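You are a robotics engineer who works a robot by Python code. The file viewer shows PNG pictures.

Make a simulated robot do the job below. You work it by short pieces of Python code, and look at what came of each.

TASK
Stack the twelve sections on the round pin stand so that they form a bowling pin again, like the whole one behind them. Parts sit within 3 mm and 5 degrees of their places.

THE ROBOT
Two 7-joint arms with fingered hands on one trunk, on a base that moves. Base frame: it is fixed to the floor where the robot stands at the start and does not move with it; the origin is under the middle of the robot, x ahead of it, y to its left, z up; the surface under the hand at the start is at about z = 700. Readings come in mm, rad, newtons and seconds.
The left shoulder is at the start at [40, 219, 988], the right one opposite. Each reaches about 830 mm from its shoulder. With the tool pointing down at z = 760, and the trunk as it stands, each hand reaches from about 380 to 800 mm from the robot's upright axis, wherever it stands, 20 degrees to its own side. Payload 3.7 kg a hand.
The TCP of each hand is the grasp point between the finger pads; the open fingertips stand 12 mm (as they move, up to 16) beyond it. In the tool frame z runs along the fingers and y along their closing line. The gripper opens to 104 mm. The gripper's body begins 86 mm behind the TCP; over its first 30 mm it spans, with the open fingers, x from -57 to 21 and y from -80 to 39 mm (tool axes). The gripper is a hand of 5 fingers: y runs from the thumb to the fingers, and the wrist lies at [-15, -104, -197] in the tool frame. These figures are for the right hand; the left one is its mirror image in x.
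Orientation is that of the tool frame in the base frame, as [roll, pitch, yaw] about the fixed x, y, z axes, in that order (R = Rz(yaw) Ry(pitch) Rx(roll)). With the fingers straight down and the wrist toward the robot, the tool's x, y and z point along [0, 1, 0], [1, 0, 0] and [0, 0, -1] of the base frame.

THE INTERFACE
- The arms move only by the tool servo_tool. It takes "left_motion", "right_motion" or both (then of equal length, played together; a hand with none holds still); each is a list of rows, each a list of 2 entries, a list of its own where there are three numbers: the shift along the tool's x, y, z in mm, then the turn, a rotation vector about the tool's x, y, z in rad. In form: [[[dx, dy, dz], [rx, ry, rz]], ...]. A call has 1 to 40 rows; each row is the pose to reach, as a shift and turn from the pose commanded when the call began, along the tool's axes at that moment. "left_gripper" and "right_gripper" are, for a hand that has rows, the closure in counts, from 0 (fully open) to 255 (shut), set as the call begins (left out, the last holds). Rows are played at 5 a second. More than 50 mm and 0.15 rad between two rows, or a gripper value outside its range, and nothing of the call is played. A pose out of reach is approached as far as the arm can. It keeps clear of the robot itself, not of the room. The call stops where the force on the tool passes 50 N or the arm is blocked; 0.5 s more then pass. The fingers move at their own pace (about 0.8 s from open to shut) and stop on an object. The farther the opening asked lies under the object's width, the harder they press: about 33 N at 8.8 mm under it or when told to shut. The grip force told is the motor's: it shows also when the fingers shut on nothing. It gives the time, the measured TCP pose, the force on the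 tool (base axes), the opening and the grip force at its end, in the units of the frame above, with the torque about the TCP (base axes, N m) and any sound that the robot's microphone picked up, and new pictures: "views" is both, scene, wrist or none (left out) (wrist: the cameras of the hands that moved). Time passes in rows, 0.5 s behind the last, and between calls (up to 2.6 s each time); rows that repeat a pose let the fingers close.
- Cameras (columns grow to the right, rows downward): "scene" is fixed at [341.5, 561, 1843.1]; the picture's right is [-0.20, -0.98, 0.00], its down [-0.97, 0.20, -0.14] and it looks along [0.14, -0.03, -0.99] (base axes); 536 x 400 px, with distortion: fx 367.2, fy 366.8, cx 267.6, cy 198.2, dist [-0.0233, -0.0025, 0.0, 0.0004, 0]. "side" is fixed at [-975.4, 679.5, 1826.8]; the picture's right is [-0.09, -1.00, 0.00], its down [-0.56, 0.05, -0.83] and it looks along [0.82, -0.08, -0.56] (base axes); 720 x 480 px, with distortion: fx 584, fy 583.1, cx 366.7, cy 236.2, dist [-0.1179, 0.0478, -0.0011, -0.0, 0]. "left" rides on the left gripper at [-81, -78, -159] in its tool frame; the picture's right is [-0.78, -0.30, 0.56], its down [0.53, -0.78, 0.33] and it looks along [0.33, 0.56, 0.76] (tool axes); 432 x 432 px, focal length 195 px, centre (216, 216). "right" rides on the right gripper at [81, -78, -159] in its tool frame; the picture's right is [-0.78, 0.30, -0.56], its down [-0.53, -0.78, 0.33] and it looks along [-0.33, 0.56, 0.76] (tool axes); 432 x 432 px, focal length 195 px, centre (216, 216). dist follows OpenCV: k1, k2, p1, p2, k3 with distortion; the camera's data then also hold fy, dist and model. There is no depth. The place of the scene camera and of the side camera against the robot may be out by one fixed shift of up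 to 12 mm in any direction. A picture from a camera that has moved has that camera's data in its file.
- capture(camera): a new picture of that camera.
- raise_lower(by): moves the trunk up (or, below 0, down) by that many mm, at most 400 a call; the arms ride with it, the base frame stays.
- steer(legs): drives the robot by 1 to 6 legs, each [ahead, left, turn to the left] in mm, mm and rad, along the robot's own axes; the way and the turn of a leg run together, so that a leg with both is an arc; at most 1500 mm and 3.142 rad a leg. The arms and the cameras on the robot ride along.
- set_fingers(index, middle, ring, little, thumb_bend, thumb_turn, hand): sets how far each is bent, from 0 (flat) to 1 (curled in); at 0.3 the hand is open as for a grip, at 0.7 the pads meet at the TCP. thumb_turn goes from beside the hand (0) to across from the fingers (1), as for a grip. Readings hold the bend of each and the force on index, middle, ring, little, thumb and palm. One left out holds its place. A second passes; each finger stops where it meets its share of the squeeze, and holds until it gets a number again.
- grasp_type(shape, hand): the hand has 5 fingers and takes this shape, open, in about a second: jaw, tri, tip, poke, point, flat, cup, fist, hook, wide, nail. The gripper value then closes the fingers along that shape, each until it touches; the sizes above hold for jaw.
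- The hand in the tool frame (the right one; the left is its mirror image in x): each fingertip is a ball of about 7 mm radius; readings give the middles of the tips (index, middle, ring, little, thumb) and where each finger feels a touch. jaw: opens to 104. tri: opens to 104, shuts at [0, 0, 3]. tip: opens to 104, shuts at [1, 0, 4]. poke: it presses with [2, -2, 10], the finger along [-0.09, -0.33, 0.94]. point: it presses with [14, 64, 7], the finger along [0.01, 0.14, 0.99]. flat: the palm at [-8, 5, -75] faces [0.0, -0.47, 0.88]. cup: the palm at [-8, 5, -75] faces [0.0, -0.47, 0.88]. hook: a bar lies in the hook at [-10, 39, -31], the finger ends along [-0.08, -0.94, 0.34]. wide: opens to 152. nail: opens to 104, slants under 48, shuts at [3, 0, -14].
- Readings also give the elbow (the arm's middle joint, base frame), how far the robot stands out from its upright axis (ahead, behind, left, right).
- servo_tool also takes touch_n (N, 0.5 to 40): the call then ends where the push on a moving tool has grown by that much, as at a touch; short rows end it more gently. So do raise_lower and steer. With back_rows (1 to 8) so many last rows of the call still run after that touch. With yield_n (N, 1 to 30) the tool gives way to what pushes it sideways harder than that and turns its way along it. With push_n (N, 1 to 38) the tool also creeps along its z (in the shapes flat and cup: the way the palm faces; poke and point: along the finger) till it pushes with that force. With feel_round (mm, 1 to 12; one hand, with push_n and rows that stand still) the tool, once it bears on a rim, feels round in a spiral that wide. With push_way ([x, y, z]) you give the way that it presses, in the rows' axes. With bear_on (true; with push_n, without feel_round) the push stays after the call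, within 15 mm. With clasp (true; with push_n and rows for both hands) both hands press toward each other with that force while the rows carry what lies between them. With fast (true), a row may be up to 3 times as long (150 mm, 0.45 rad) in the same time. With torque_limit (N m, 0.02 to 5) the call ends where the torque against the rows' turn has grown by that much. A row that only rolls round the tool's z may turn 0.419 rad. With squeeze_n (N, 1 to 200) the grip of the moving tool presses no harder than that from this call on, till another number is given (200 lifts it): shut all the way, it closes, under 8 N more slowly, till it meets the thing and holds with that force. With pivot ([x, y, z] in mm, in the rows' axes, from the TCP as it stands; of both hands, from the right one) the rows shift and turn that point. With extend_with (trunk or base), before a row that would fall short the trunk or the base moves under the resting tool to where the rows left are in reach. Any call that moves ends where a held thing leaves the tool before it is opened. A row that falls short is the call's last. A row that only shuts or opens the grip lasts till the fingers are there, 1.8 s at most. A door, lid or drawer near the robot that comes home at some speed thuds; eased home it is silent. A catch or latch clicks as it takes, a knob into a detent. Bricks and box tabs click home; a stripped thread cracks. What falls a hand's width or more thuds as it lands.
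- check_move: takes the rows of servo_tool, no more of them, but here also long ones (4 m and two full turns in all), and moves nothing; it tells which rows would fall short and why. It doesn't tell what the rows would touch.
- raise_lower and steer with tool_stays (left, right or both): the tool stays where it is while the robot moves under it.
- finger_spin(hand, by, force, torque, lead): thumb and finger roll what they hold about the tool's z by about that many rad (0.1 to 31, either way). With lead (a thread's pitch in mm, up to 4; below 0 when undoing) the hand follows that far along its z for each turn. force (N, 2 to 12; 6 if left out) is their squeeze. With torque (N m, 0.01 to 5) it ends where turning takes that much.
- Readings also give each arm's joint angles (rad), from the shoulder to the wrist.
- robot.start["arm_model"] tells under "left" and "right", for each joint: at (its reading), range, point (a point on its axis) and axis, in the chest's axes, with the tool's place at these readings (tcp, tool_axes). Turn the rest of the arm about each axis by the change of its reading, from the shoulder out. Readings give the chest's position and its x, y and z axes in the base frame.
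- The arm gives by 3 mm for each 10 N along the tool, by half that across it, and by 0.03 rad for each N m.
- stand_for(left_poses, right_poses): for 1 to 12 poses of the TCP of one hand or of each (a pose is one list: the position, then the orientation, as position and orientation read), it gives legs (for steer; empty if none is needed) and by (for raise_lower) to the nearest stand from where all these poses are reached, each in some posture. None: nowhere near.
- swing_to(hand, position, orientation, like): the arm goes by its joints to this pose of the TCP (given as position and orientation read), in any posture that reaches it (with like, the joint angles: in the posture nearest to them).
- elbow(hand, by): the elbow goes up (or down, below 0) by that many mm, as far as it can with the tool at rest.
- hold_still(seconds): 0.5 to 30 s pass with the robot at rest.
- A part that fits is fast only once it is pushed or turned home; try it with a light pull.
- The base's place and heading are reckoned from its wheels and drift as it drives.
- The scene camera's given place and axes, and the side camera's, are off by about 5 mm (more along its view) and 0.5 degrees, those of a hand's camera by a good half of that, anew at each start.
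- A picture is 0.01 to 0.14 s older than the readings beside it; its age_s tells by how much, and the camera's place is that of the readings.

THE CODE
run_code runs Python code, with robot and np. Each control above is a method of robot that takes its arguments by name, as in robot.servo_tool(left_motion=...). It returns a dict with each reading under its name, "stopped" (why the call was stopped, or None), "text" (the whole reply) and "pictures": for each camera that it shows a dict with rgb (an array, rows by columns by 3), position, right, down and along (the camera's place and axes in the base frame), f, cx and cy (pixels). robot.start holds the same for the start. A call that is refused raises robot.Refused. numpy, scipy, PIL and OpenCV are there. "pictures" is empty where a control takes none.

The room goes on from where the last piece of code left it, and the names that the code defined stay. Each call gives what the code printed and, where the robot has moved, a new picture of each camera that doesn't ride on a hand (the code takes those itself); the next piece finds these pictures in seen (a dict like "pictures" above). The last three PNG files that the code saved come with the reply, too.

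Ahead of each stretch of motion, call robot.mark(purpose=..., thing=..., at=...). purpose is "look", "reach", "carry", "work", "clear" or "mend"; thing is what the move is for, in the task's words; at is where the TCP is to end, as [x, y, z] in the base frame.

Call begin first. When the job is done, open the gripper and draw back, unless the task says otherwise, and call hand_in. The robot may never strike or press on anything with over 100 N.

Request:
begin()

```text
The code runs in /workdir/runs/start0.
clock: 0.0
left_position: [328.6, 463.1, 1036.3]
left_orientation: [3.14, 0.0, 1.569]
left_wrist_force: [0.2, -0.3, 0.4]
left_moment: [0.0, 0.0, 0.01]
left_opening: 103.7
left_finger_force: 0.1
left_shape: jaw
left_bend: [0.3, 0.3, 0.3, 0.3, 0.3, 0.97]
left_finger forces: [0.0, 0.1, 0.1, 0.0, 0.0, 0.0]
left_fingertips: [[-6.1, 58.0, 2.9], [11.4, 59.0, 3.5], [28.5, 60.2, -0.6], [42.4, 57.0, -19.3], [-0.4, -59.2, 2.4]]
left_joint angles: [0.11, 1.573, 0.824, 1.845, 1.653, -1.848, 0.286]
left_elbow: [53.6, 536.3, 1005.2]
right_position: [423.9, 29.7, 971.5]
right_orientation: [3.141, 0.002, 1.572]
right_wrist_force: [0.8, -0.5, -0.1]
right_moment: [-0.01, -0.03, -0.01]
right_opening: 103.7
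right_finger_force: 0.1
right_shape: jaw
right_bend: [0.3, 0.3, 0.3, 0.3, 0.3, 0.97]
right_finger forces: [0.0, 0.0, 0.0, 0.0, 0.1, 0.0]
right_fingertips: [[5.9, 57.8, 4.0], [-11.0, 57.8, 4.7], [-27.3, 58.8, -0.4], [-42.8, 57.0, -18.4], [-0.1, -58.7, 2.2]]
right_joint angles: [1.88, 0.216, -1.281, 1.819, -1.848, 1.848, -1.625]
right_elbow: [336.5, -267.8, 1088.6]
trunk travel left (down, up): [-225.0, 246.0]
robot x, y, heading: [3.4, 2.9, -0.0]
stands out: [501.0, 428.0, 596.0, 326.0]
chest position: [0.8, 2.1, 986.9]
chest axes: [[1.0, 0.0, -0.0005], [0.0, 1.0, -0.0022], [0.0005, 0.0022, 1.0]]
at 0 s; pictures: scene, side
```

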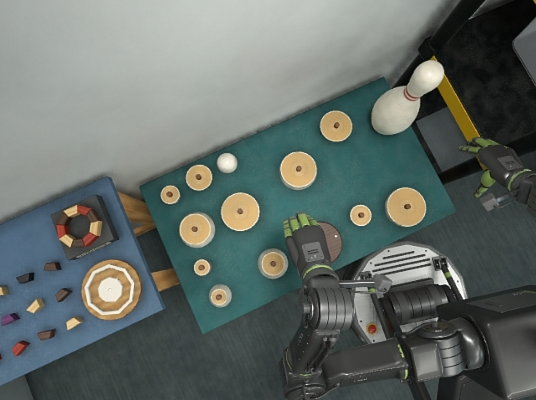

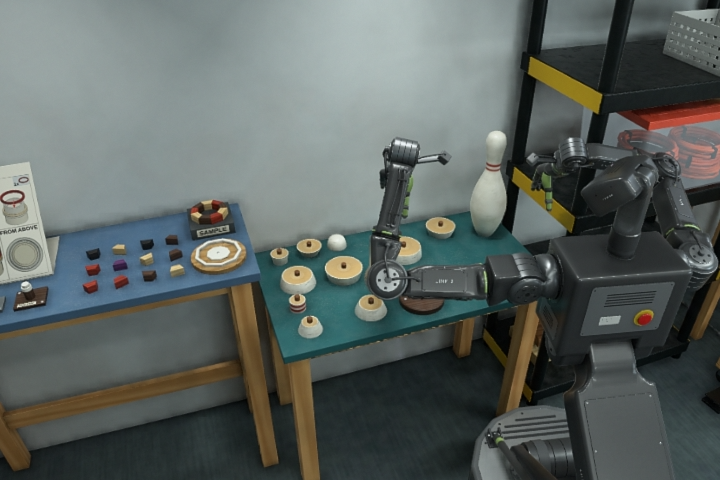

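```python
from PIL import Image
import cv2, json
print(robot.start.keys())
for k,v in robot.start.items():
    if k not in ('pictures','text'): print(k, v)
P={}
for c in ['scene','side','left','right']:
    r=robot.capture(camera=c)
    P[c]=r['pictures'][c]
    print(c,{k:v for k,v in P[c].items() if k!='rgb'})
def up(a,s,box=None):
    if box: a=a[box[1]:box[3],box[0]:box[2]]
    return cv2.resize(a,None,fx=s,fy=s,interpolation=cv2.INTER_CUBIC)
Image.fromarray(up(P['scene']['rgb'],4,(130,50,470,345))).save('a.png')
Image.fromarray(up(P['side']['rgb'],5,(250,120,540,370))).save('b.png')
Image.fromarray(np.hstack([up(P['left']['rgb'],2),up(P['right']['rgb'],2)])).save('c.png')
```

```text
dict_keys(['stopped', 'text', 'clock', 'left_position', 'left_orientation', 'left_wrist_force', 'left_moment', 'left_opening', 'left_finger_force', 'left_shape', 'left_bend', 'left_finger forces', 'left_fingertips', 'left_joint angles', 'left_elbow', 'right_position', 'right_orientation', 'right_wrist_force', 'right_moment', 'right_opening', 'right_finger_force', 'right_shape', 'right_bend', 'right_finger forces', 'right_fingertips', 'right_joint angles', 'right_elbow', 'trunk travel left (down, up)', 'robot x, y, heading', 'stands out', 'chest position', 'chest axes', 'pictures', 'arm_model'])
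stopped None
clock 0.0
left_position [328.6, 463.1, 1036.3]
left_orientation [3.14, 0.0, 1.569]
left_wrist_force [0.2, -0.3, 0.4]
left_moment [0.0, 0.0, 0.01]
left_opening 103.7
left_finger_force 0.1
left_shape jaw
left_bend [0.3, 0.3, 0.3, 0.3, 0.3, 0.97]
left_finger forces [0.0, 0.1, 0.1, 0.0, 0.0, 0.0]
left_fingertips [[-6.1, 58.0, 2.9], [11.4, 59.0, 3.5], [28.5, 60.2, -0.6], [42.4, 57.0, -19.3], [-0.4, -59.2, 2.4]]
left_joint angles [0.11, 1.573, 0.824, 1.845, 1.653, -1.848, 0.286]
left_elbow [53.6, 536.3, 1005.2]
right_position [423.9, 29.7, 971.5]
right_orientation [3.141, 0.002, 1.572]
right_wrist_force [0.8, -0.5, -0.1]
right_moment [-0.01, -0.03, -0.01]
right_opening 103.7
right_finger_force 0.1
right_shape jaw
right_bend [0.3, 0.3, 0.3, 0.3, 0.3, 0.97]
right_finger forces [0.0, 0.0, 0.0, 0.0, 0.1, 0.0]
right_fingertips [[5.9, 57.8, 4.0], [-11.0, 57.8, 4.7], [-27.3, 58.8, -0.4], [-42.8, 57.0, -18.4], [-0.1, -58.7, 2.2]]
right_joint angles [1.88, 0.216, -1.281, 1.819, -1.848, 1.848, -1.625]
right_elbow [336.5, -267.8, 1088.6]
trunk travel left (down, up) [-225.0, 246.0]
robot x, y, heading [3.4, 2.9, -0.0]
stands out [501.0, 428.0, 596.0, 326.0]
chest position [0.8, 2.1, 986.9]
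chest axes [[1.0, 0.0, -0.0005], [0.0, 1.0, -0.0022], [0.0005, 0.0022, 1.0]]
arm_model {'left': {'at': [0.10943, 1.57272, 0.82467, 1.84499, 1.6523, -1.84761, 0.28554], 'range': [[-1.15192, 2.96706], [-0.40143, 2.56563], [-2.56563, 2.56563], [0.03491, 2.51327], [-2.86234, 2.86234], [-2.00713, 2.00713], [-3.00197, 3.00197]], 'point': [[39.5, 148.5, 0.9], [39.5, 217.0, 1.1], [39.5, 312.1, 1.5], [51.4, 534.1, 18.5], [108.2, 527.7, 95.3], [222.1, 473.2, 249.3], [255.2, 473.3, 205.4]], 'axis': [[0.0, -1.0, -0.0022], [0.994, -0.0002, 0.1096], [0.0002, -1.0, -0.0041], [0.8043, 0.0026, -0.5942], [-0.5721, 0.2737, -0.7732], [-0.2257, -0.9588, -0.1725], [-0.6022, -0.0019, 0.7984]], 'slides': [False, False, False, False, False, False, False], 'tcp': [326.6, 458.7, 52.0], 'tool_axes': [[0.0009, 1.0, 0.003], [1.0, -0.0009, 0.0005], [0.0005, 0.003, -1.0]]}, 'right': {'at': [1.87972, 0.21555, -1.28072, 1.81898, -1.84813, 1.84883, -1.62525], 'range': [[-1.15192, 2.96706], [-0.40143, 2.56563], [-2.56563, 2.56563], [0.03491, 2.51327], [-2.86234, 2.86234], [-2.00713, 2.00713], [-3.00197, 3.00197]], 'point': [[39.5, -152.8, 0.3], [39.5, -221.3, 0.1], [128.1, -241.7, 28.4], [336.8, -270.7, 101.1], [343.8, -180.3, 132.2], [319.2, 10.7, 182.7], [352.3, 10.8, 138.8]], 'axis': [[0.0, -1.0, -0.0022], [0.3045, 0.0021, -0.9525], [0.9305, -0.2146, 0.297], [-0.3501, -0.2814, 0.8935], [-0.1238, 0.9593, 0.2537], [-0.7972, 0.0561, -0.6011], [0.6022, 0.0028, -0.7984]], 'slides': [False, False, False, False, False, False, False], 'tcp': [423.7, 26.3, -14.4], 'tool_axes': [[-0.0004, 1.0, 0.0032], [1.0, 0.0004, 0.0004], [0.0004, 0.0032, -1.0]]}}
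scene {'position': array([ 341.5,  561. , 1843.1]), 'right': array([-0.1971, -0.9804,  0.    ]), 'down': array([-0.9705,  0.1951, -0.1413]), 'along': array([ 0.1385, -0.0279, -0.99  ]), 'f': 367.2, 'cx': 267.6, 'cy': 198.2, 'fy': 366.8, 'dist': array([-0.0233, -0.0025,  0.    ,  0.0004,  0.    ]), 'model': 'radial', 'age_s': 0.064}
side {'position': array([-975.4,  679.5, 1826.8]), 'right': array([-0.0943, -0.9955,  0.    ]), 'down': array([-0.5618,  0.0532, -0.8256]), 'along': array([ 0.8219, -0.0779, -0.5643]), 'f': 584.0, 'cx': 366.7, 'cy': 236.2, 'fy': 583.1, 'dist': array([-0.1179,  0.0478, -0.0011, -0.    ,  0.    ]), 'model': 'radial', 'age_s': 0.1}
left {'position': array([ 249.4,  381.3, 1195.5]), 'right': array([-0.2972, -0.7774, -0.5544]), 'down': array([-0.7762,  0.5349, -0.3339]), 'along': array([ 0.556 ,  0.3311, -0.7623]), 'f': 195.4, 'cx': 216.0, 'cy': 216.0, 'age_s': 0.045}
right {'position': array([ 346.2,  111. , 1131.1]), 'right': array([ 0.297 , -0.7755,  0.5571]), 'down': array([-0.7771, -0.5353, -0.3309]), 'along': array([ 0.5548, -0.3346, -0.7617]), 'f': 195.4, 'cx': 216.0, 'cy': 216.0, 'age_s': 0.038}
at 0 s; pictures: a.png, b.png, c.png
```

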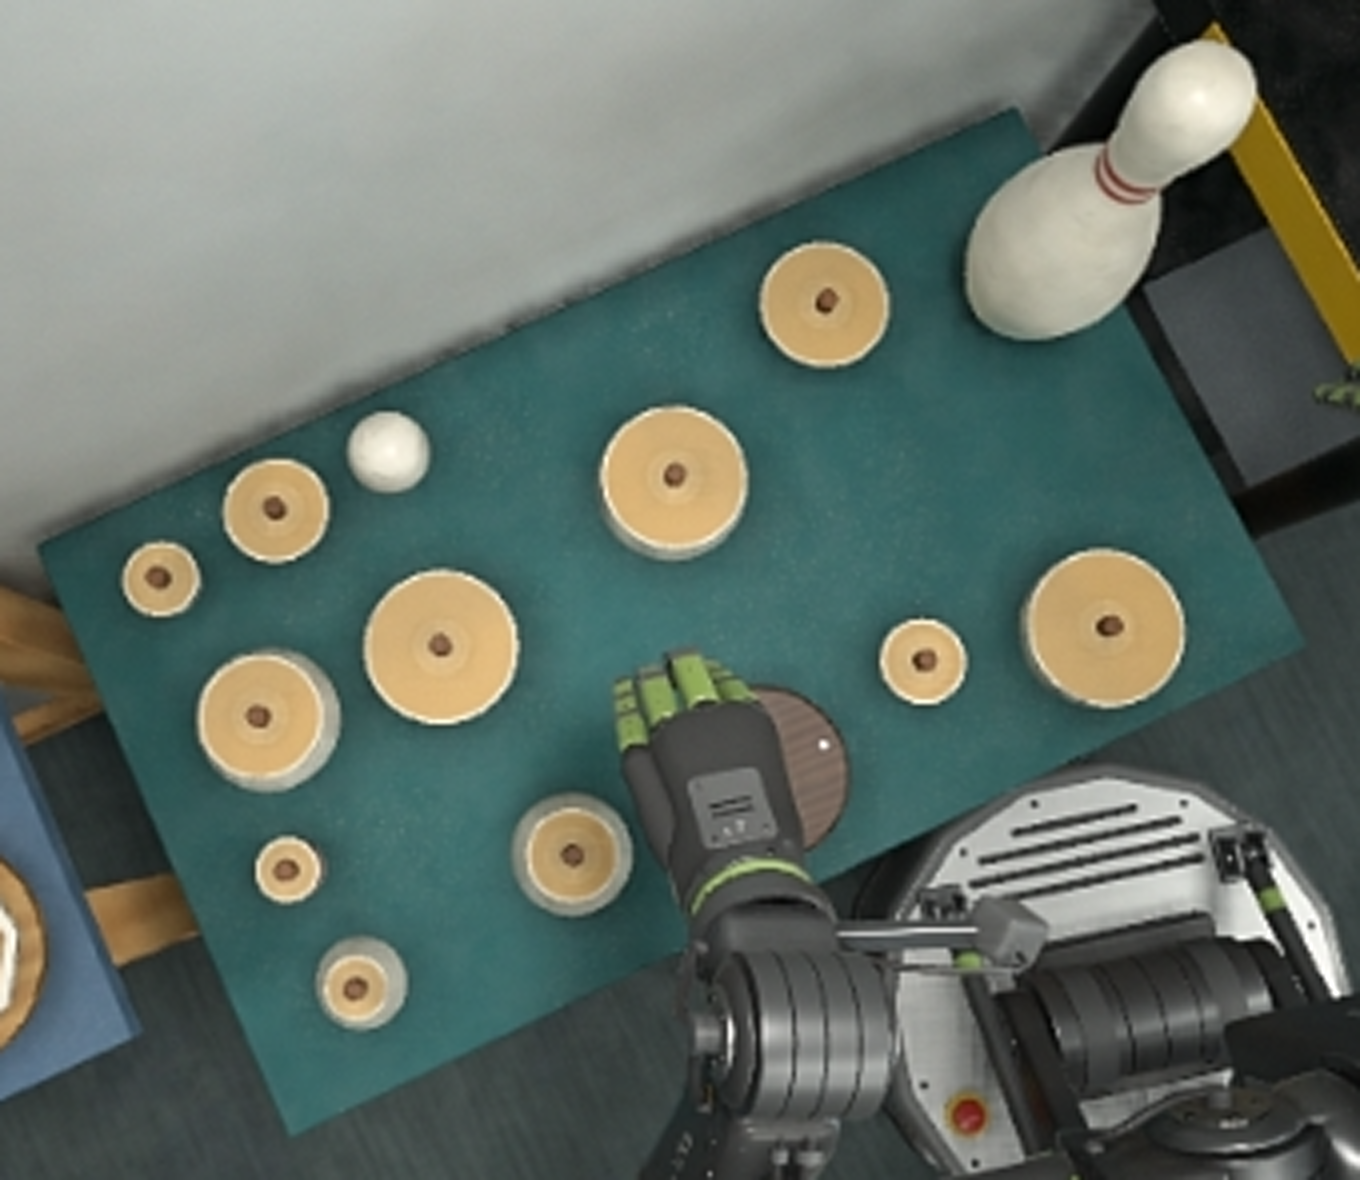

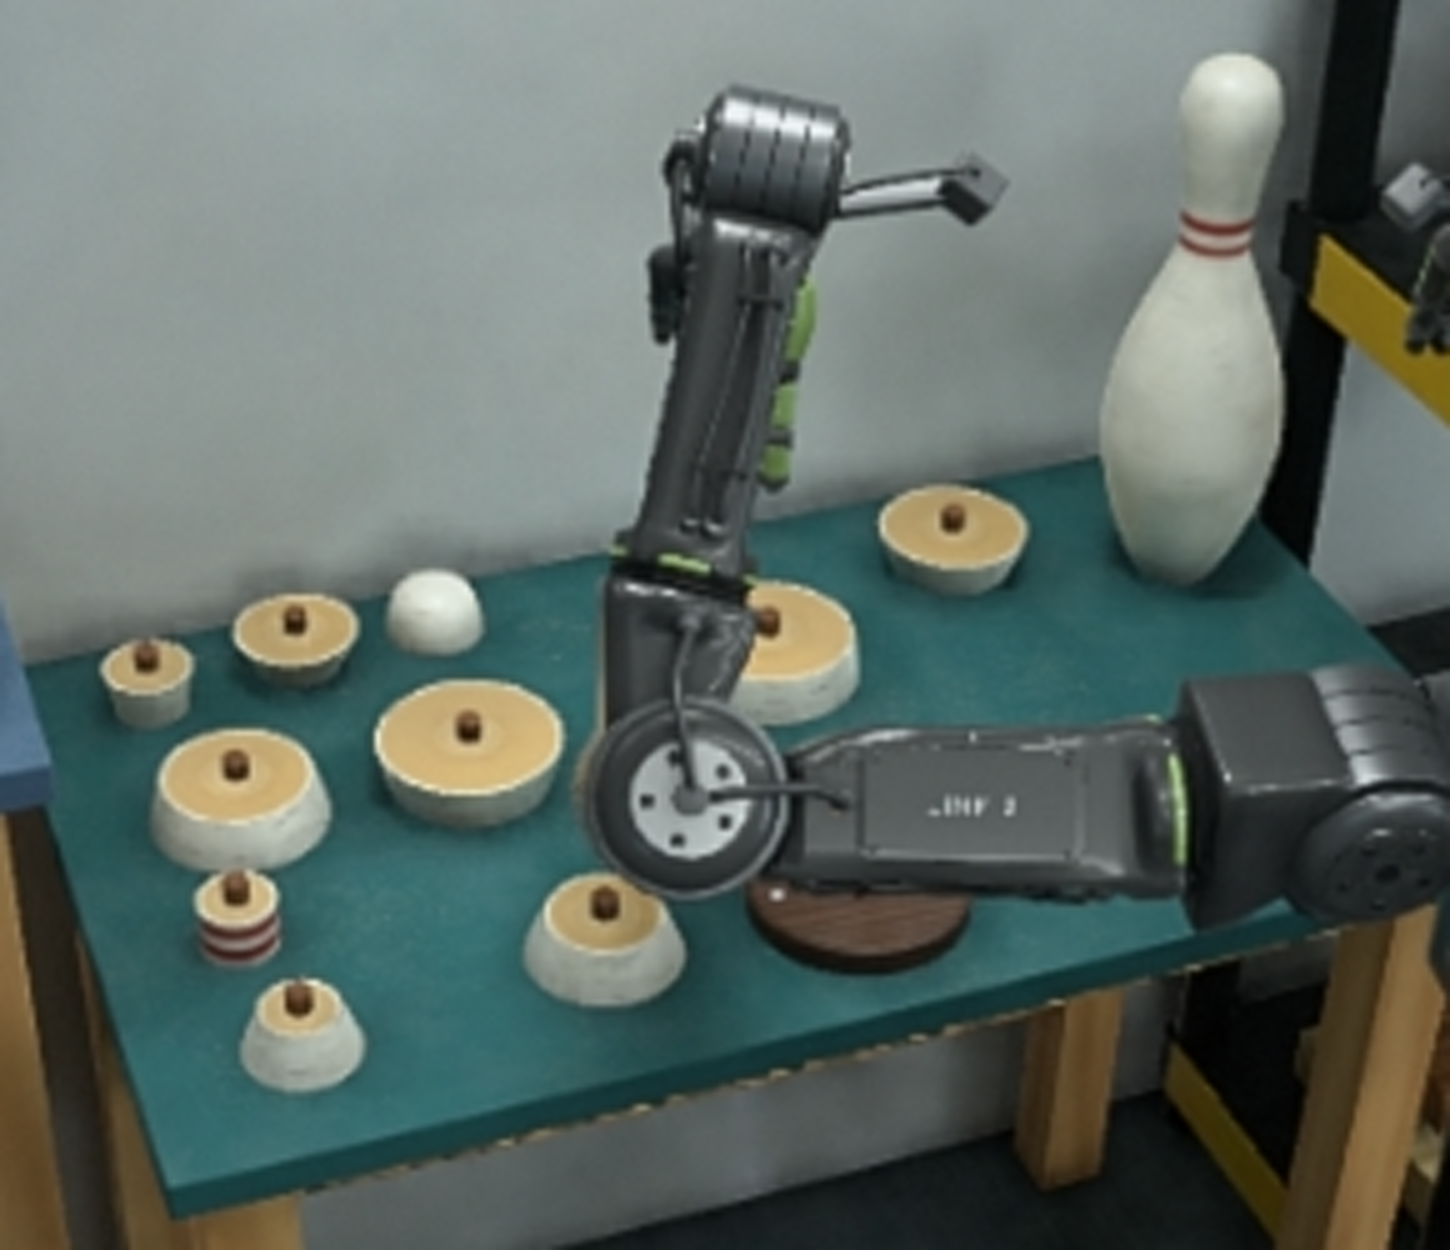

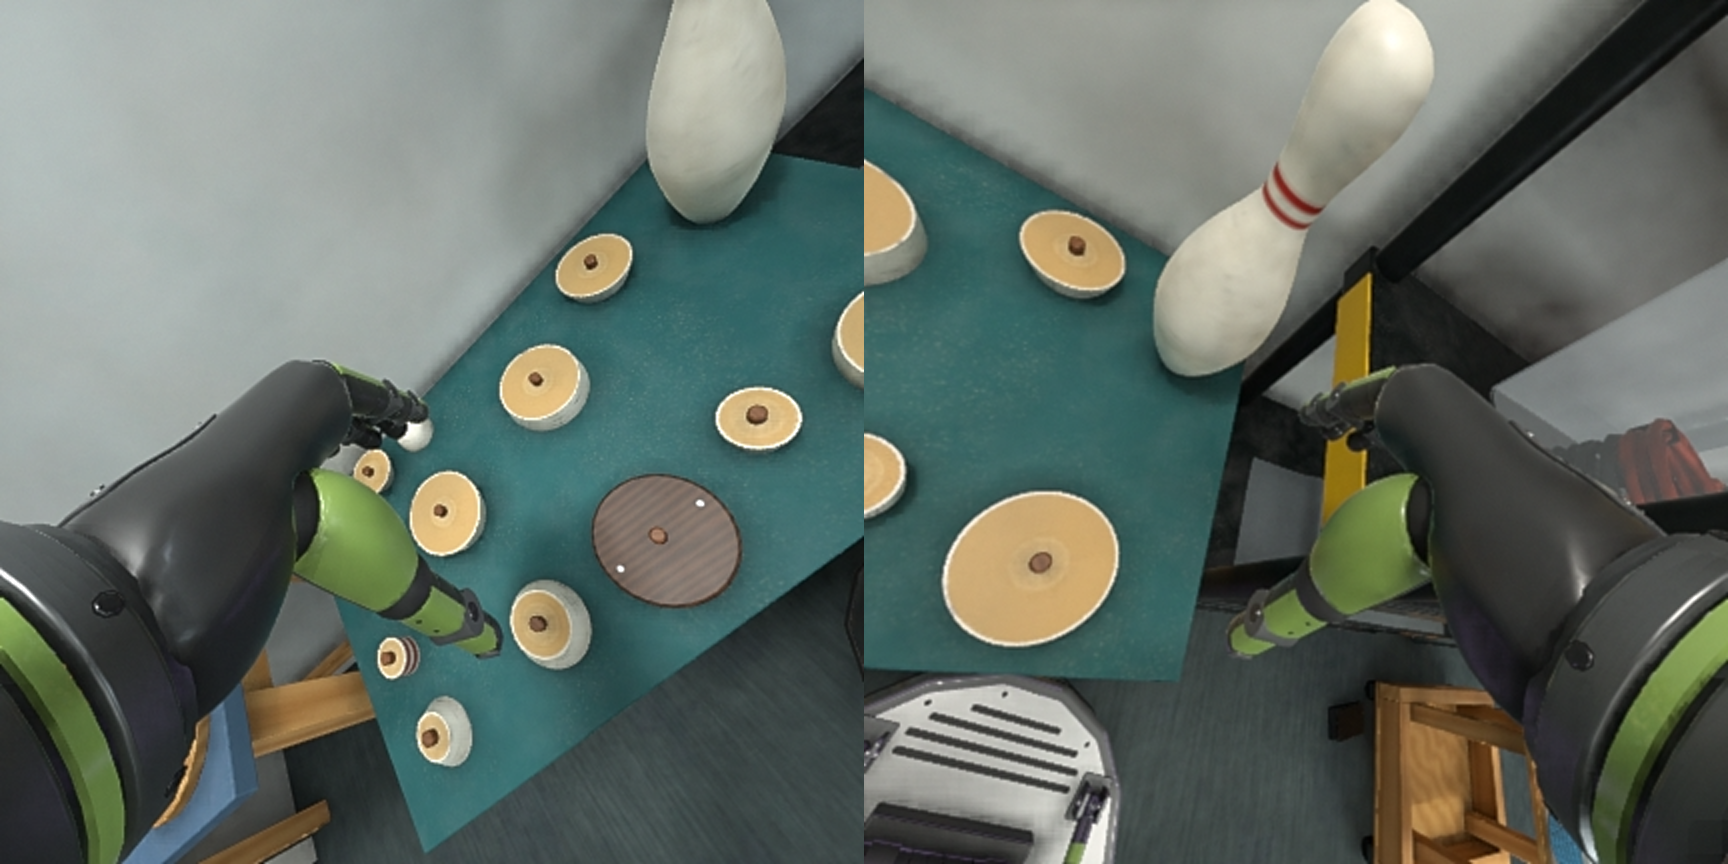

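```python
from scipy.spatial.transform import Rotation as Rot
from scipy.optimize import least_squares
np.set_printoptions(precision=2,suppress=True,linewidth=160)
def camR(c):
    M=np.array([c['right'],c['down'],c['along']],float)
    u,s,vt=np.linalg.svd(M); return u@vt
def proj(c,X):
    X=np.atleast_2d(np.array(X,float)); q=(X-c['position'])@camR(c).T
    x=q[:,0]/q[:,2]; y=q[:,1]/q[:,2]
    if 'dist' in c:
        k1,k2,p1,p2,k3=c['dist']; r2=x*x+y*y; d=1+k1*r2+k2*r2**2+k3*r2**3
        x,y=x*d+2*p1*x*y+p2*(r2+2*x*x), y*d+p1*(r2+2*y*y)+2*p2*x*y
    return np.stack([c['f']*x+c['cx'],c.get('fy',c['f'])*y+c['cy']],1)
def ray(c,uv):
    uv=np.atleast_2d(np.array(uv,float))
    K=np.array([[c['f'],0,c['cx']],[0,c.get('fy',c['f']),c['cy']],[0,0,1]])
    n=cv2.undistortPoints(uv.reshape(-1,1,2),K,np.array(c.get('dist',np.zeros(5)),float)).reshape(-1,2)
    d=np.c_[n,np.ones(len(n))]@camR(c); return d/np.linalg.norm(d,axis=1)[:,None]
def onz(c,uv,z):
    d=ray(c,uv); return c['position']+d*((z-c['position'][2])/d[:,2])[:,None]
def tri(obs):
    A=np.zeros((3,3));b=np.zeros(3)
    for c,uv in obs:
        d=ray(c,uv)[0]; M=np.eye(3)-np.outer(d,d); A+=M; b+=M@c['position']
    X=np.linalg.solve(A,b); return X,[ (proj(c,X)[0]-uv).round(1) for c,uv in obs]
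sc=lambda u,v:(P['scene'],np.array([130+(u+.5)/4-.5,50+(v+.5)/4-.5]))
sd=lambda u,v:(P['side'],np.array([250+(u+.5)/5-.5,120+(v+.5)/5-.5]))
lf=lambda u,v:(P['left'],np.array([(u+.5)/2-.5,(v+.5)/2-.5]))
rt=lambda u,v:(P['right'],np.array([(u-864+.5)/2-.5,(v+.5)/2-.5]))
O={'A':[sc(826,299),sd(953,516),lf(590,261),rt(1077,244)],
'B':[sc(675,474),sd(767,620),lf(536,379)],
'C':[sc(1110,626),rt(1041,562)],
'D':[sc(925,660),lf(757,413)],
'E':[sc(440,645),sd(468,724),lf(440,511)],
'F':[sc(274,508),sd(294,618),lf(368,471)],
'G':[sc(158,577),sd(146,655)],
'I':[sc(258,716),sd(236,764)],
'J':[sc(286,870),sd(236,886),lf(388,658)],
'K':[sc(355,989),sd(298,998),lf(430,738)],
'L':[sc(572,855),sd(604,903),lf(538,623)],
'cFL':[sc(293,1135),sd(175,1188),lf(427,851)],
'cFR':[sc(1305,643),rt(1178,681)],
'screw':[sc(824,744),lf(700,503)],
'screw2':[sd(777,894),lf(620,569)],
}
for k,o in O.items(): print(k,*tri(o))
for n,o in dict(BL=sc(38,547),BR=sc(1016,107),H=sc(388,451),pin=sc(1020,280)).items(): print(n,onz(*o,700))
print(onz(*lf(658,535),720))
Image.fromarray(up(P['left']['rgb'],5,(160,100,432,400))).save('a.png')
Image.fromarray(up(P['right']['rgb'],4,(0,0,300,350))).save('b.png')
```

```text
A [683.73 266.8  727.65] [array([1.3, 0.6]), array([ 0. , -0.1]), array([-2.3,  1.3]), array([1.4, 0.5])]
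B [571.12 413.3  724.76] [array([1.2, 0. ]), array([0. , 0.8]), array([-1.7, -0.1])]
C [385.51 108.86 711.51] [array([0.2, 1.4]), array([ 1.9, -2.2])]
D [392.83 246.53 698.01] [array([ 1.8, -0.3]), array([-2.9,  1.6])]
E [473.2  618.11 728.48] [array([1.1, 0.7]), array([-0.8,  0.6]), array([-0.8, -1.2])]
F [605.63 724.87 724.79] [array([1. , 0.2]), array([-0.8,  0.3]), array([-0.4, -0.5])]
G [569.92 820.93 728.68] [array([ 1. , -0.1]), array([-0.9, -0.2])]
I [449.47 763.   728.7 ] [array([ 1.2, -0.1]), array([-1.1, -0.2])]
J [328.22 761.81 731.17] [array([1.3, 1.1]), array([-1. ,  0.3]), array([-0.8, -1.8])]
K [232.08 727.26 729.1 ] [array([1.4, 1.4]), array([-0.9,  0.2]), array([-1. , -2.4])]
L [296.99 550.   727.28] [array([1.5, 1.1]), array([-0.6,  0.6]), array([-1.9, -2. ])]
cFL [131.3  797.45 690.69] [array([1.7, 1.3]), array([-1.3, -0. ]), array([-0.9, -2.8])]
cFR [340.34 -72.89 649.85] [array([1. , 1.8]), array([ 0.7, -3.6])]
screw [345.4  334.71 649.76] [array([ 0.2, -0.2]), array([-0.2,  0.4])]
screw2 [309.56 443.69 716.36] [array([0.6, 0.2]), array([-0.9,  0.1])]
BL [[618.86 920.59 700.  ]]
BR [[826.31  70.96 700.  ]]
H [[640.55 634.22 700.  ]]
pin [[679.93 104.5  700.  ]]
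[[322.97 390.57 720.  ]]
at 0 s; pictures: a.png, b.png
```

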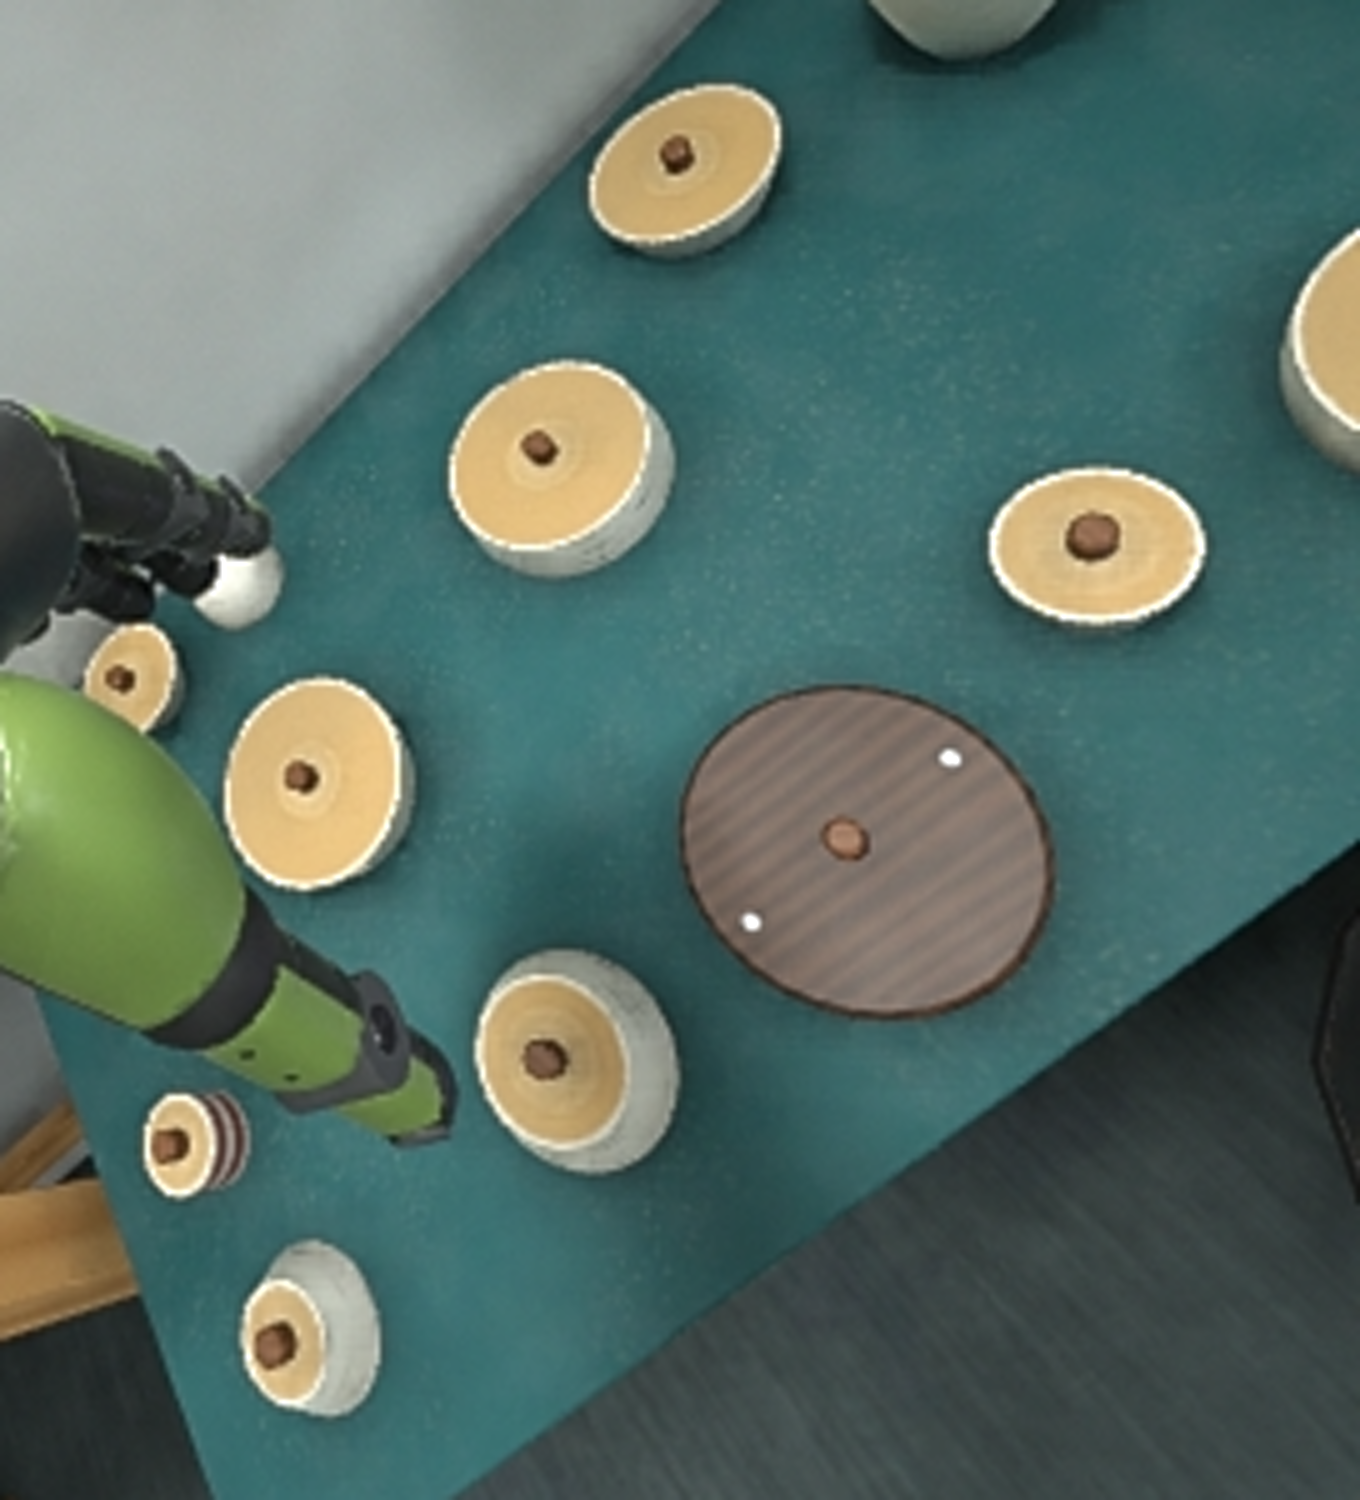

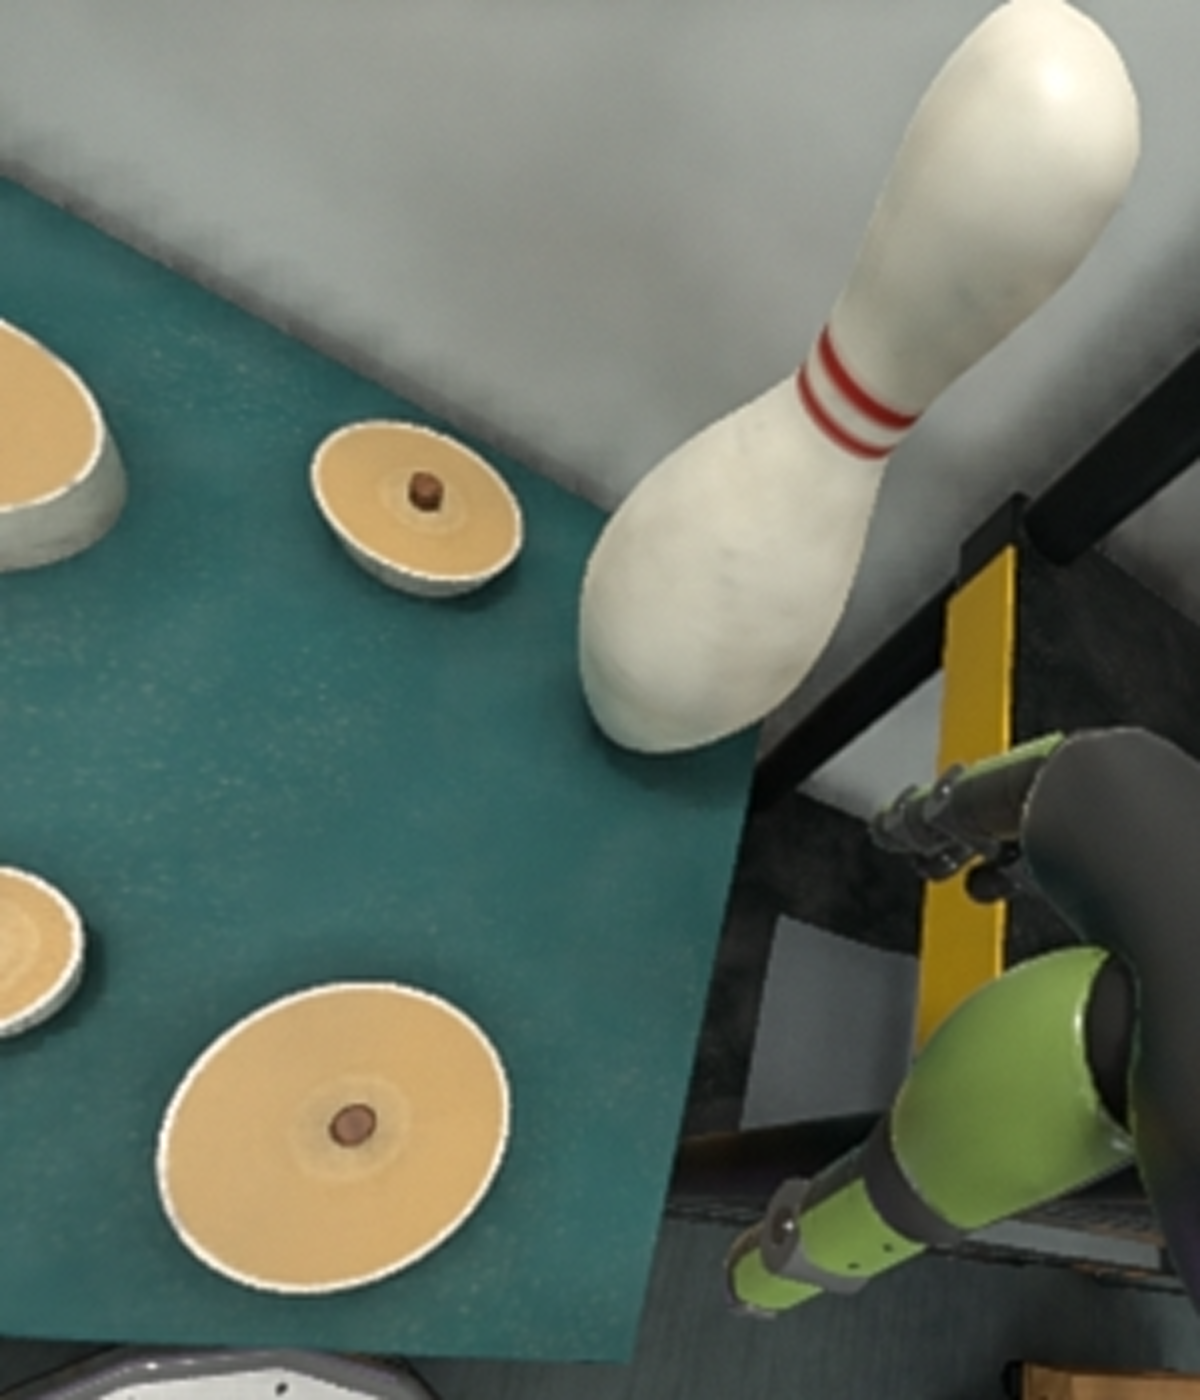

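```python
from scipy.ndimage import map_coordinates, gaussian_filter
def samp(img,uv):
    return np.stack([map_coordinates(img[...,k].astype(float),[uv[...,1],uv[...,0]],order=3,mode='nearest') for k in range(3)],-1)
def rim_pts(c,uv0,rpx_max,n=48):
    # inner edge of white ring by colour, radial search from a centre guess
    img=c['rgb']; out=[]
    t=np.arange(0,rpx_max,0.1)
    for a in np.linspace(0,2*np.pi,n,endpoint=False):
        uv=uv0+np.outer(t,[np.cos(a),np.sin(a)])
        out.append(uv)
    return np.array(out)
def ring_find(c,x,y,z,r,w=3.0,n=60):
    th=np.linspace(0,2*np.pi,n,endpoint=False)
    p=proj(c,np.c_[x+r*np.cos(th),y+r*np.sin(th),np.full(n,z)])
    tg=np.roll(p,-1,0)-np.roll(p,1,0); nr=np.c_[tg[:,1],-tg[:,0]]; nr/=np.linalg.norm(nr,axis=1)[:,None]
    nr*=np.sign(((p-p.mean(0))*nr).sum(1))[:,None]
    t=np.arange(-w,w+.01,0.1)
    uv=p[:,None]+nr[:,None]*t[None,:,None]
    s=samp(c['rgb'],uv)
    H,W=c['rgb'].shape[:2]
    out=[]
    for i in range(n):
        if uv[i].min()<1 or uv[i,:,0].max()>W-2 or uv[i,:,1].max()>H-2: continue
        b=s[i,:,2]+0.3*s[i,:,1]
        j=np.argmax(b)
        if j<3 or j>len(t)-4: continue
        if s[i,j,2]<130: continue
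        k=max(0,j-20)
        if s[i,k,0]-s[i,k,2]<35: continue
        out.append(uv[i,j])
    return np.array(out).reshape(-1,2)
def fit_circle(X):
    A=np.c_[2*X[:,:2],np.ones(len(X))]; b=(X[:,:2]**2).sum(1)
    w=np.ones(len(X))
    for it in range(8):
        s=np.linalg.lstsq(A*w[:,None],b*w,rcond=None)[0]; r=np.sqrt(s[2]+s[0]**2+s[1]**2)
        e=np.linalg.norm(X[:,:2]-s[:2],axis=1)-r; sg=max(1.5*np.median(abs(e)),0.15); w=1/np.sqrt(1+(e/(2*sg))**4)
    return s[0],s[1],r,sg,e
R0=dict(F=40,A=50,E=58,C=60,B=56,I=47,L=35,K=24,J=23,G=29,D=32)
E0={}
for k in R0:
    obs=list(O[k])
    for c,uv in obs:
        name=[n for n in P if P[n] is c][0]
        x,y,_=onz(c,uv,730)[0]; r=R0[k]-1
        for w in (4,2.5,2):
            pts=ring_find(c,x,y,722,r,w)
            if len(pts)<8: break
            x,y,r,sg,e=fit_circle(onz(c,pts,722))
        if len(pts)>=8:
            E0[k,name]=pts[abs(e)<3*sg]
            print(k,name,len(pts),np.round([x,y,r,sg],1))
def draw(c,ptsl,s,box,cur=()):
    im=up(c['rgb'],s,box).copy()
    for pts in ptsl:
        for p in pts: cv2.circle(im,(int(round((p[0]-box[0]+.5)*s-.5)),int(round((p[1]-box[1]+.5)*s-.5))),1,(255,0,0),-1)
    for pts in cur:
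        q=((pts-np.array(box[:2])+.5)*s-.5)
        cv2.polylines(im,[np.round(q*16).astype(np.int32)],True,(0,0,255),1,cv2.LINE_AA,4)
    return im
Image.fromarray(draw(P['scene'],[v for (k,n),v in E0.items() if n=='scene'],4,(130,50,470,345))).save('a.png')
Image.fromarray(draw(P['left'],[v for (k,n),v in E0.items() if n=='left'],4,(160,100,432,400))).save('b.png')
```

```text
F scene 60 [606.  727.1  38.7   0.5]
F side 59 [598.6 721.9  37.7   0.8]
F left 42 [600.4 721.3  38.8   0.6]
A scene 60 [684.7 271.3  48.9   0.5]
A side 51 [678.6 267.9  47.9   0.8]
A left 60 [680.  260.8  50.1   0.4]
A right 60 [678.9 268.1  50.4   0.3]
E scene 60 [475.6 620.9  56.9   0.4]
E side 60 [472.2 615.7  56.    0.6]
E left 60 [468.9 616.1  57.9   0.5]
C scene 60 [389.2 115.7  58.6   0.5]
C right 60 [379.3 109.8  60.2   0.2]
B scene 60 [570.3 417.8  54.7   0.4]
B side 35 [566.  410.8  52.3   0.7]
B left 59 [565.1 410.   55.8   0.4]
I scene 60 [449.7 766.   45.8   0.5]
I side 58 [444.6 759.6  45.    0.8]
L scene 60 [301.  553.1  33.7   0.5]
L side 45 [295.8 547.8  33.6   0.6]
L left 60 [291.5 547.6  34.3   0.3]
K scene 57 [236.8 730.5  22.4   0.4]
K side 48 [232.4 724.5  21.6   0.5]
K left 58 [227.3 726.4  22.8   0.3]
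J scene 60 [332.4 765.9  21.8   0.4]
J side 54 [329.6 759.5  21.4   0.5]
J left 60 [324.1 762.7  22.5   0.3]
G scene 60 [570.1 824.   27.1   0.3]
G side 51 [564.9 817.7  26.6   0.5]
D scene 60 [391.6 260.6  30.6   0.4]
D left 60 [382.8 250.5  31.8   0.3]
at 0 s; pictures: a.png, b.png
```

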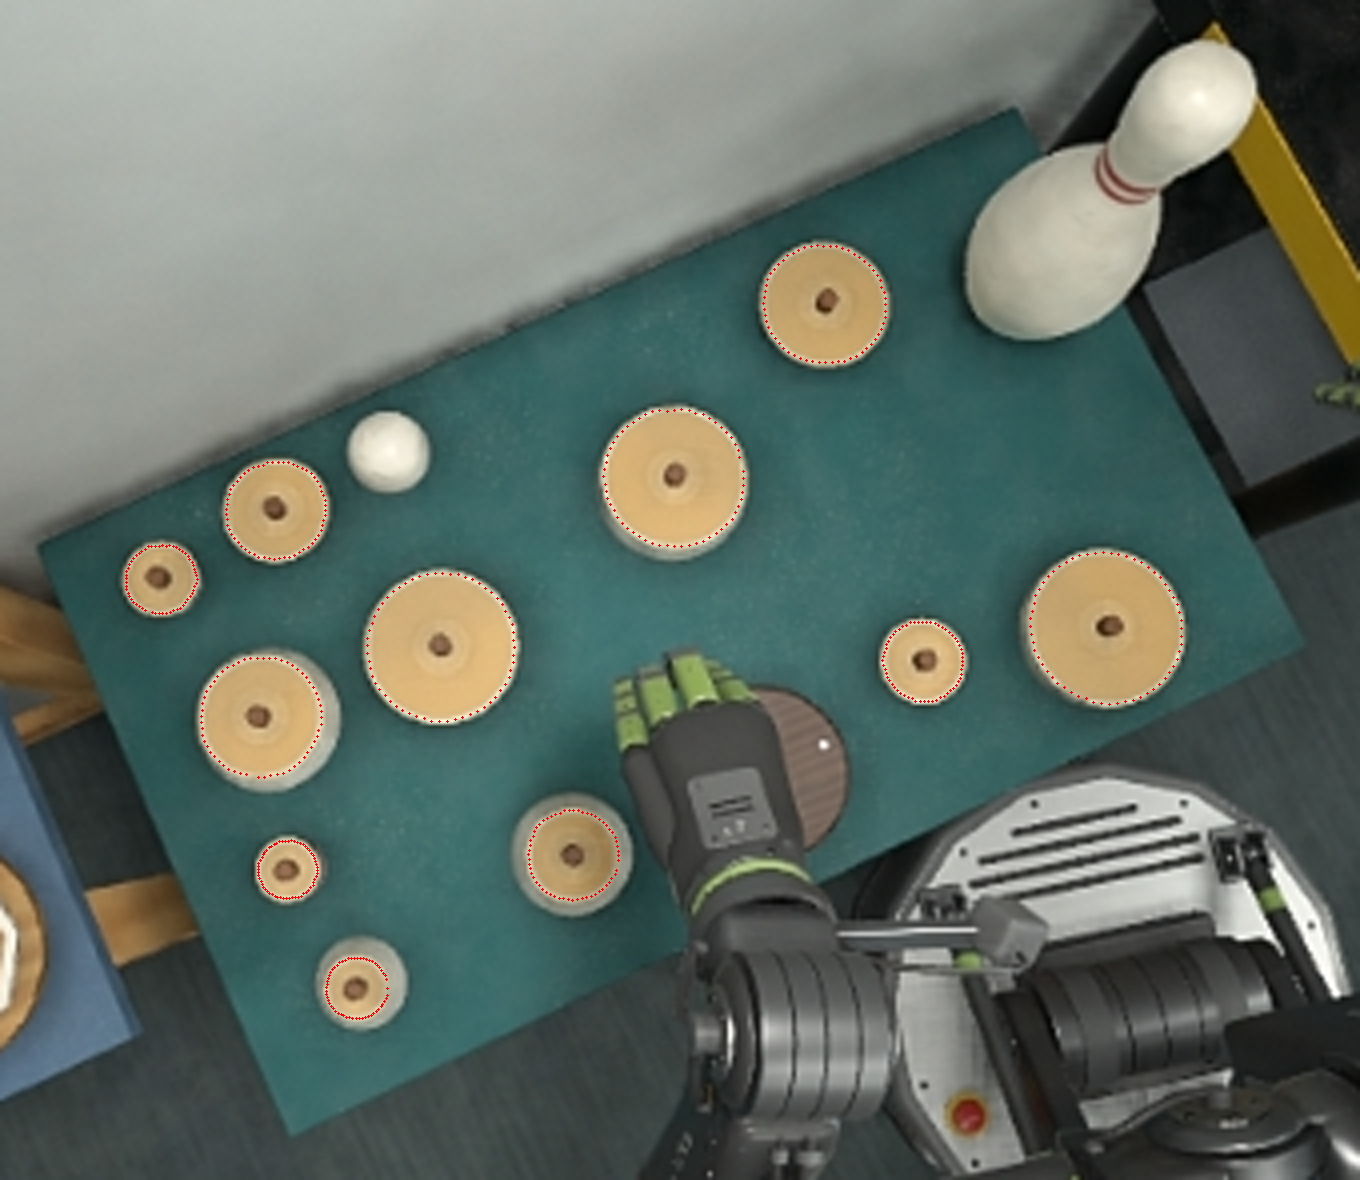

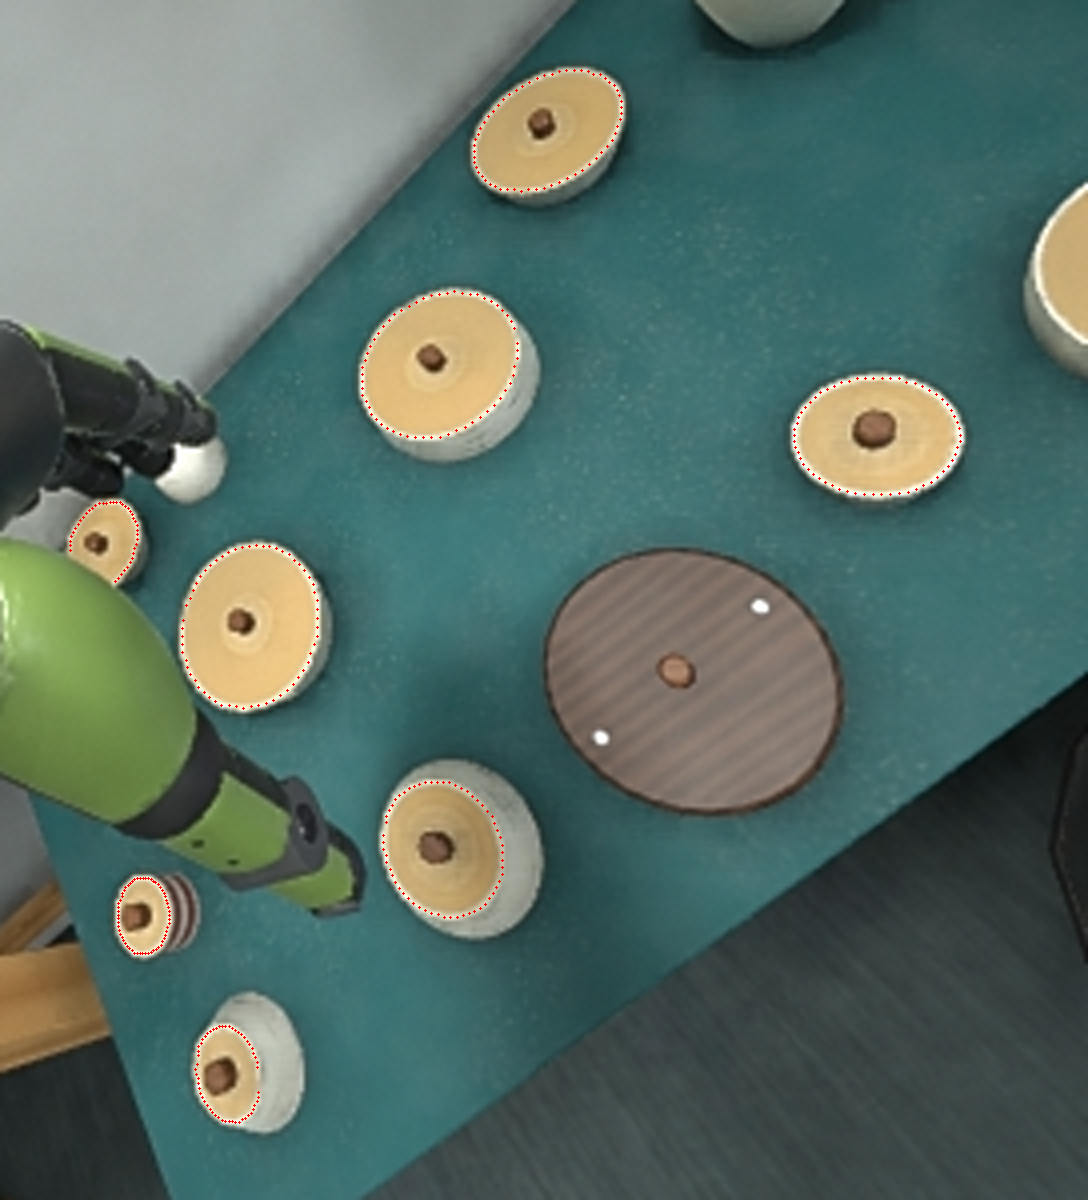

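```python
def corr(c,p):
    R=camR(c); R2=Rot.from_rotvec(p[3:6]).as_matrix()@R
    d=dict(c); d['position']=c['position']+p[:3]@R; d['right'],d['down'],d['along']=R2; return d
names=list(R0); cams=['scene','side','left','right']
OBS=[(n,P[n],k,v) for (k,n),v in E0.items()]
def circ_res(c,pts,x,y,z,r):
    X=onz(c,pts,z); d=X[:,:2]-[x,y]; n=np.linalg.norm(d,axis=1); u=d/n[:,None]
    Q=np.c_[np.array([x,y])+u*r,np.full(len(u),z)]
    p=proj(c,Q); t=proj(c,Q+np.c_[-u[:,1],u[:,0],np.zeros(len(u))]*0.5)-p; t/=np.linalg.norm(t,axis=1)[:,None]
    nr=np.c_[t[:,1],-t[:,0]]; nr*=np.sign(((proj(c,Q+np.c_[u,np.zeros(len(u))])-p)*nr).sum(1))[:,None]
    return ((pts-p)*nr).sum(1)
def bundle(OBS,S0,common=None,pts_obs=(),zpri=None):
    ks=list(S0)
    x0=np.r_[np.zeros(7*4),np.array([S0[k] for k in ks]).ravel(),np.zeros(3),690.]
    def f(x):
        C={n:x[7*i:7*i+7] for i,n in enumerate(cams)}; S=dict(zip(ks,x[28:-4].reshape(-1,4))); sh=x[-4:-1]
        r=[]
        for n,c,k,pts in OBS:
            cc=corr(c,C[n]); 
            r.append((circ_res(cc,pts,*S[k])-C[n][6])/0.15/np.sqrt(max(1,len(pts)/12)))
        for n in cams:
            if n in('scene','side'):
                r.append((C[n][:3]-camR(P[n])@sh)/np.array([4,4,6])); r.append(C[n][3:6]/0.007)
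            else:
                r.append(C[n][:3]/np.array([2.5,2.5,3.5])); r.append(C[n][3:6]/0.005)
            r.append([C[n][6]/0.4])
        r.append(sh/6)
        zs=np.array([S[k][2] for k in ks if k in R0])
        r.append((zs-zs.mean())/(common or 10)); r.append([(x[-1]-690)/10])
        if zpri: r.append([(zs.mean()-zpri[0])/zpri[1]])
        return np.concatenate(r)
    s=least_squares(f,x0,loss='soft_l1',x_scale='jac')
    x=s.x; cov=np.linalg.pinv(s.jac.T@s.jac); sd_=np.sqrt(np.diag(cov))
    C={n:x[7*i:7*i+7] for i,n in enumerate(cams)}; S=dict(zip(ks,x[28:-4].reshape(-1,4)))
    print('cost',s.cost,len(s.fun))
    for n in cams: print(n,C[n][:3],np.degrees(C[n][3:6]),C[n][6].round(2))
    for k,e in zip(ks,sd_[28:-4].reshape(-1,4)): print(k,S[k],e)
    return C,S
S0={k:[*fit_circle(onz(P['scene'],E0[k,'scene'],722))[:2],722,R0[k]] for k in names}
C,S=bundle(OBS,S0)
```

```text
cost 139.07367006479961 1708
scene [-0.82  6.11 -1.09] [ 0.12 -0.55  0.05] -0.22
side [-4.76  1.98 -3.41] [-0.14 -0.26  0.11] -0.29
left [ 0.4  -0.2   1.47] [0.15 0.06 0.11] -0.13
right [ 0.63 -0.19 -0.65] [ 0.   -0.02  0.14] -0.0
F [593.78 717.8  727.96  39.02] [3.15 3.07 3.62 0.33]
A [672.01 264.89 730.2   49.38] [3.2  2.35 3.6  0.36]
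E [464.15 612.31 730.43  57.01] [2.72 2.65 3.44 0.37]
C [378.4  109.06 729.75  59.2 ] [2.42 2.31 4.08 0.44]
B [558.05 410.64 731.46  54.91] [2.82 2.29 3.46 0.37]
I [438.51 756.1  728.93  46.01] [2.85 3.1  3.52 0.34]
L [290.79 545.32 728.28  34.11] [2.45 2.44 3.36 0.26]
K [227.06 721.29 728.21  22.73] [2.66 2.94 3.43 0.23]
J [322.08 756.02 729.84  22.31] [2.72 3.06 3.46 0.25]
G [557.58 813.41 729.32  27.52] [3.16 3.39 3.66 0.29]
D [380.69 254.17 731.24  31.28] [2.4  2.18 3.69 0.25]
at 0 s; pictures: none, as the robot has not moved
```

```python
order=list('FAECBILKJGD')
CC={n:corr(P[n],C[n]) for n in cams}
th=np.linspace(0,2*np.pi,72,endpoint=False)
def circ(x,y,z,r): return np.c_[x+r*np.cos(th),y+r*np.sin(th),np.full(len(th),z)]
RT={k:S[k][3]+1.3 for k in order}
RB={k:(RT[order[i-1]] if i else 26) for i,k in enumerate(order)}
def curves(c):
    out=[]
    for k in order:
        x,y,z,r=S[k]
        out+= [proj(c,circ(x,y,z-32,RB[k]))]
    return out
Image.fromarray(draw(CC['side'],[],7,(260,200,470,350),curves(CC['side']))).save('a.png')
Image.fromarray(draw(CC['left'],[],4,(160,100,432,400),curves(CC['left']))).save('b.png')
# whole pin
X,e=tri([(CC['scene'],sc(1127,178)[1]),(CC['side'],sd(1216,228)[1]),(CC['right'],rt(1294,194)[1])]); print(X,e)
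cur=lambda c:[proj(c,circ(X[0],X[1],698+31.75*(i+1),RT[k])) for i,k in enumerate(order)]
a=draw(CC['side'],[],8,(460,120,520,245),cur(CC['side'])); b=draw(CC['right'],[],5,(130,0,300,200),cur(CC['right']))
Image.fromarray(np.hstack([a,b])).save('c.png')
```

```text
[647.34 114.25 965.4 ] [array([ 1.8, -1.2]), array([-0. ,  0.6]), array([-2.5, -1.4])]
at 0 s; pictures: a.png, b.png, c.png
```

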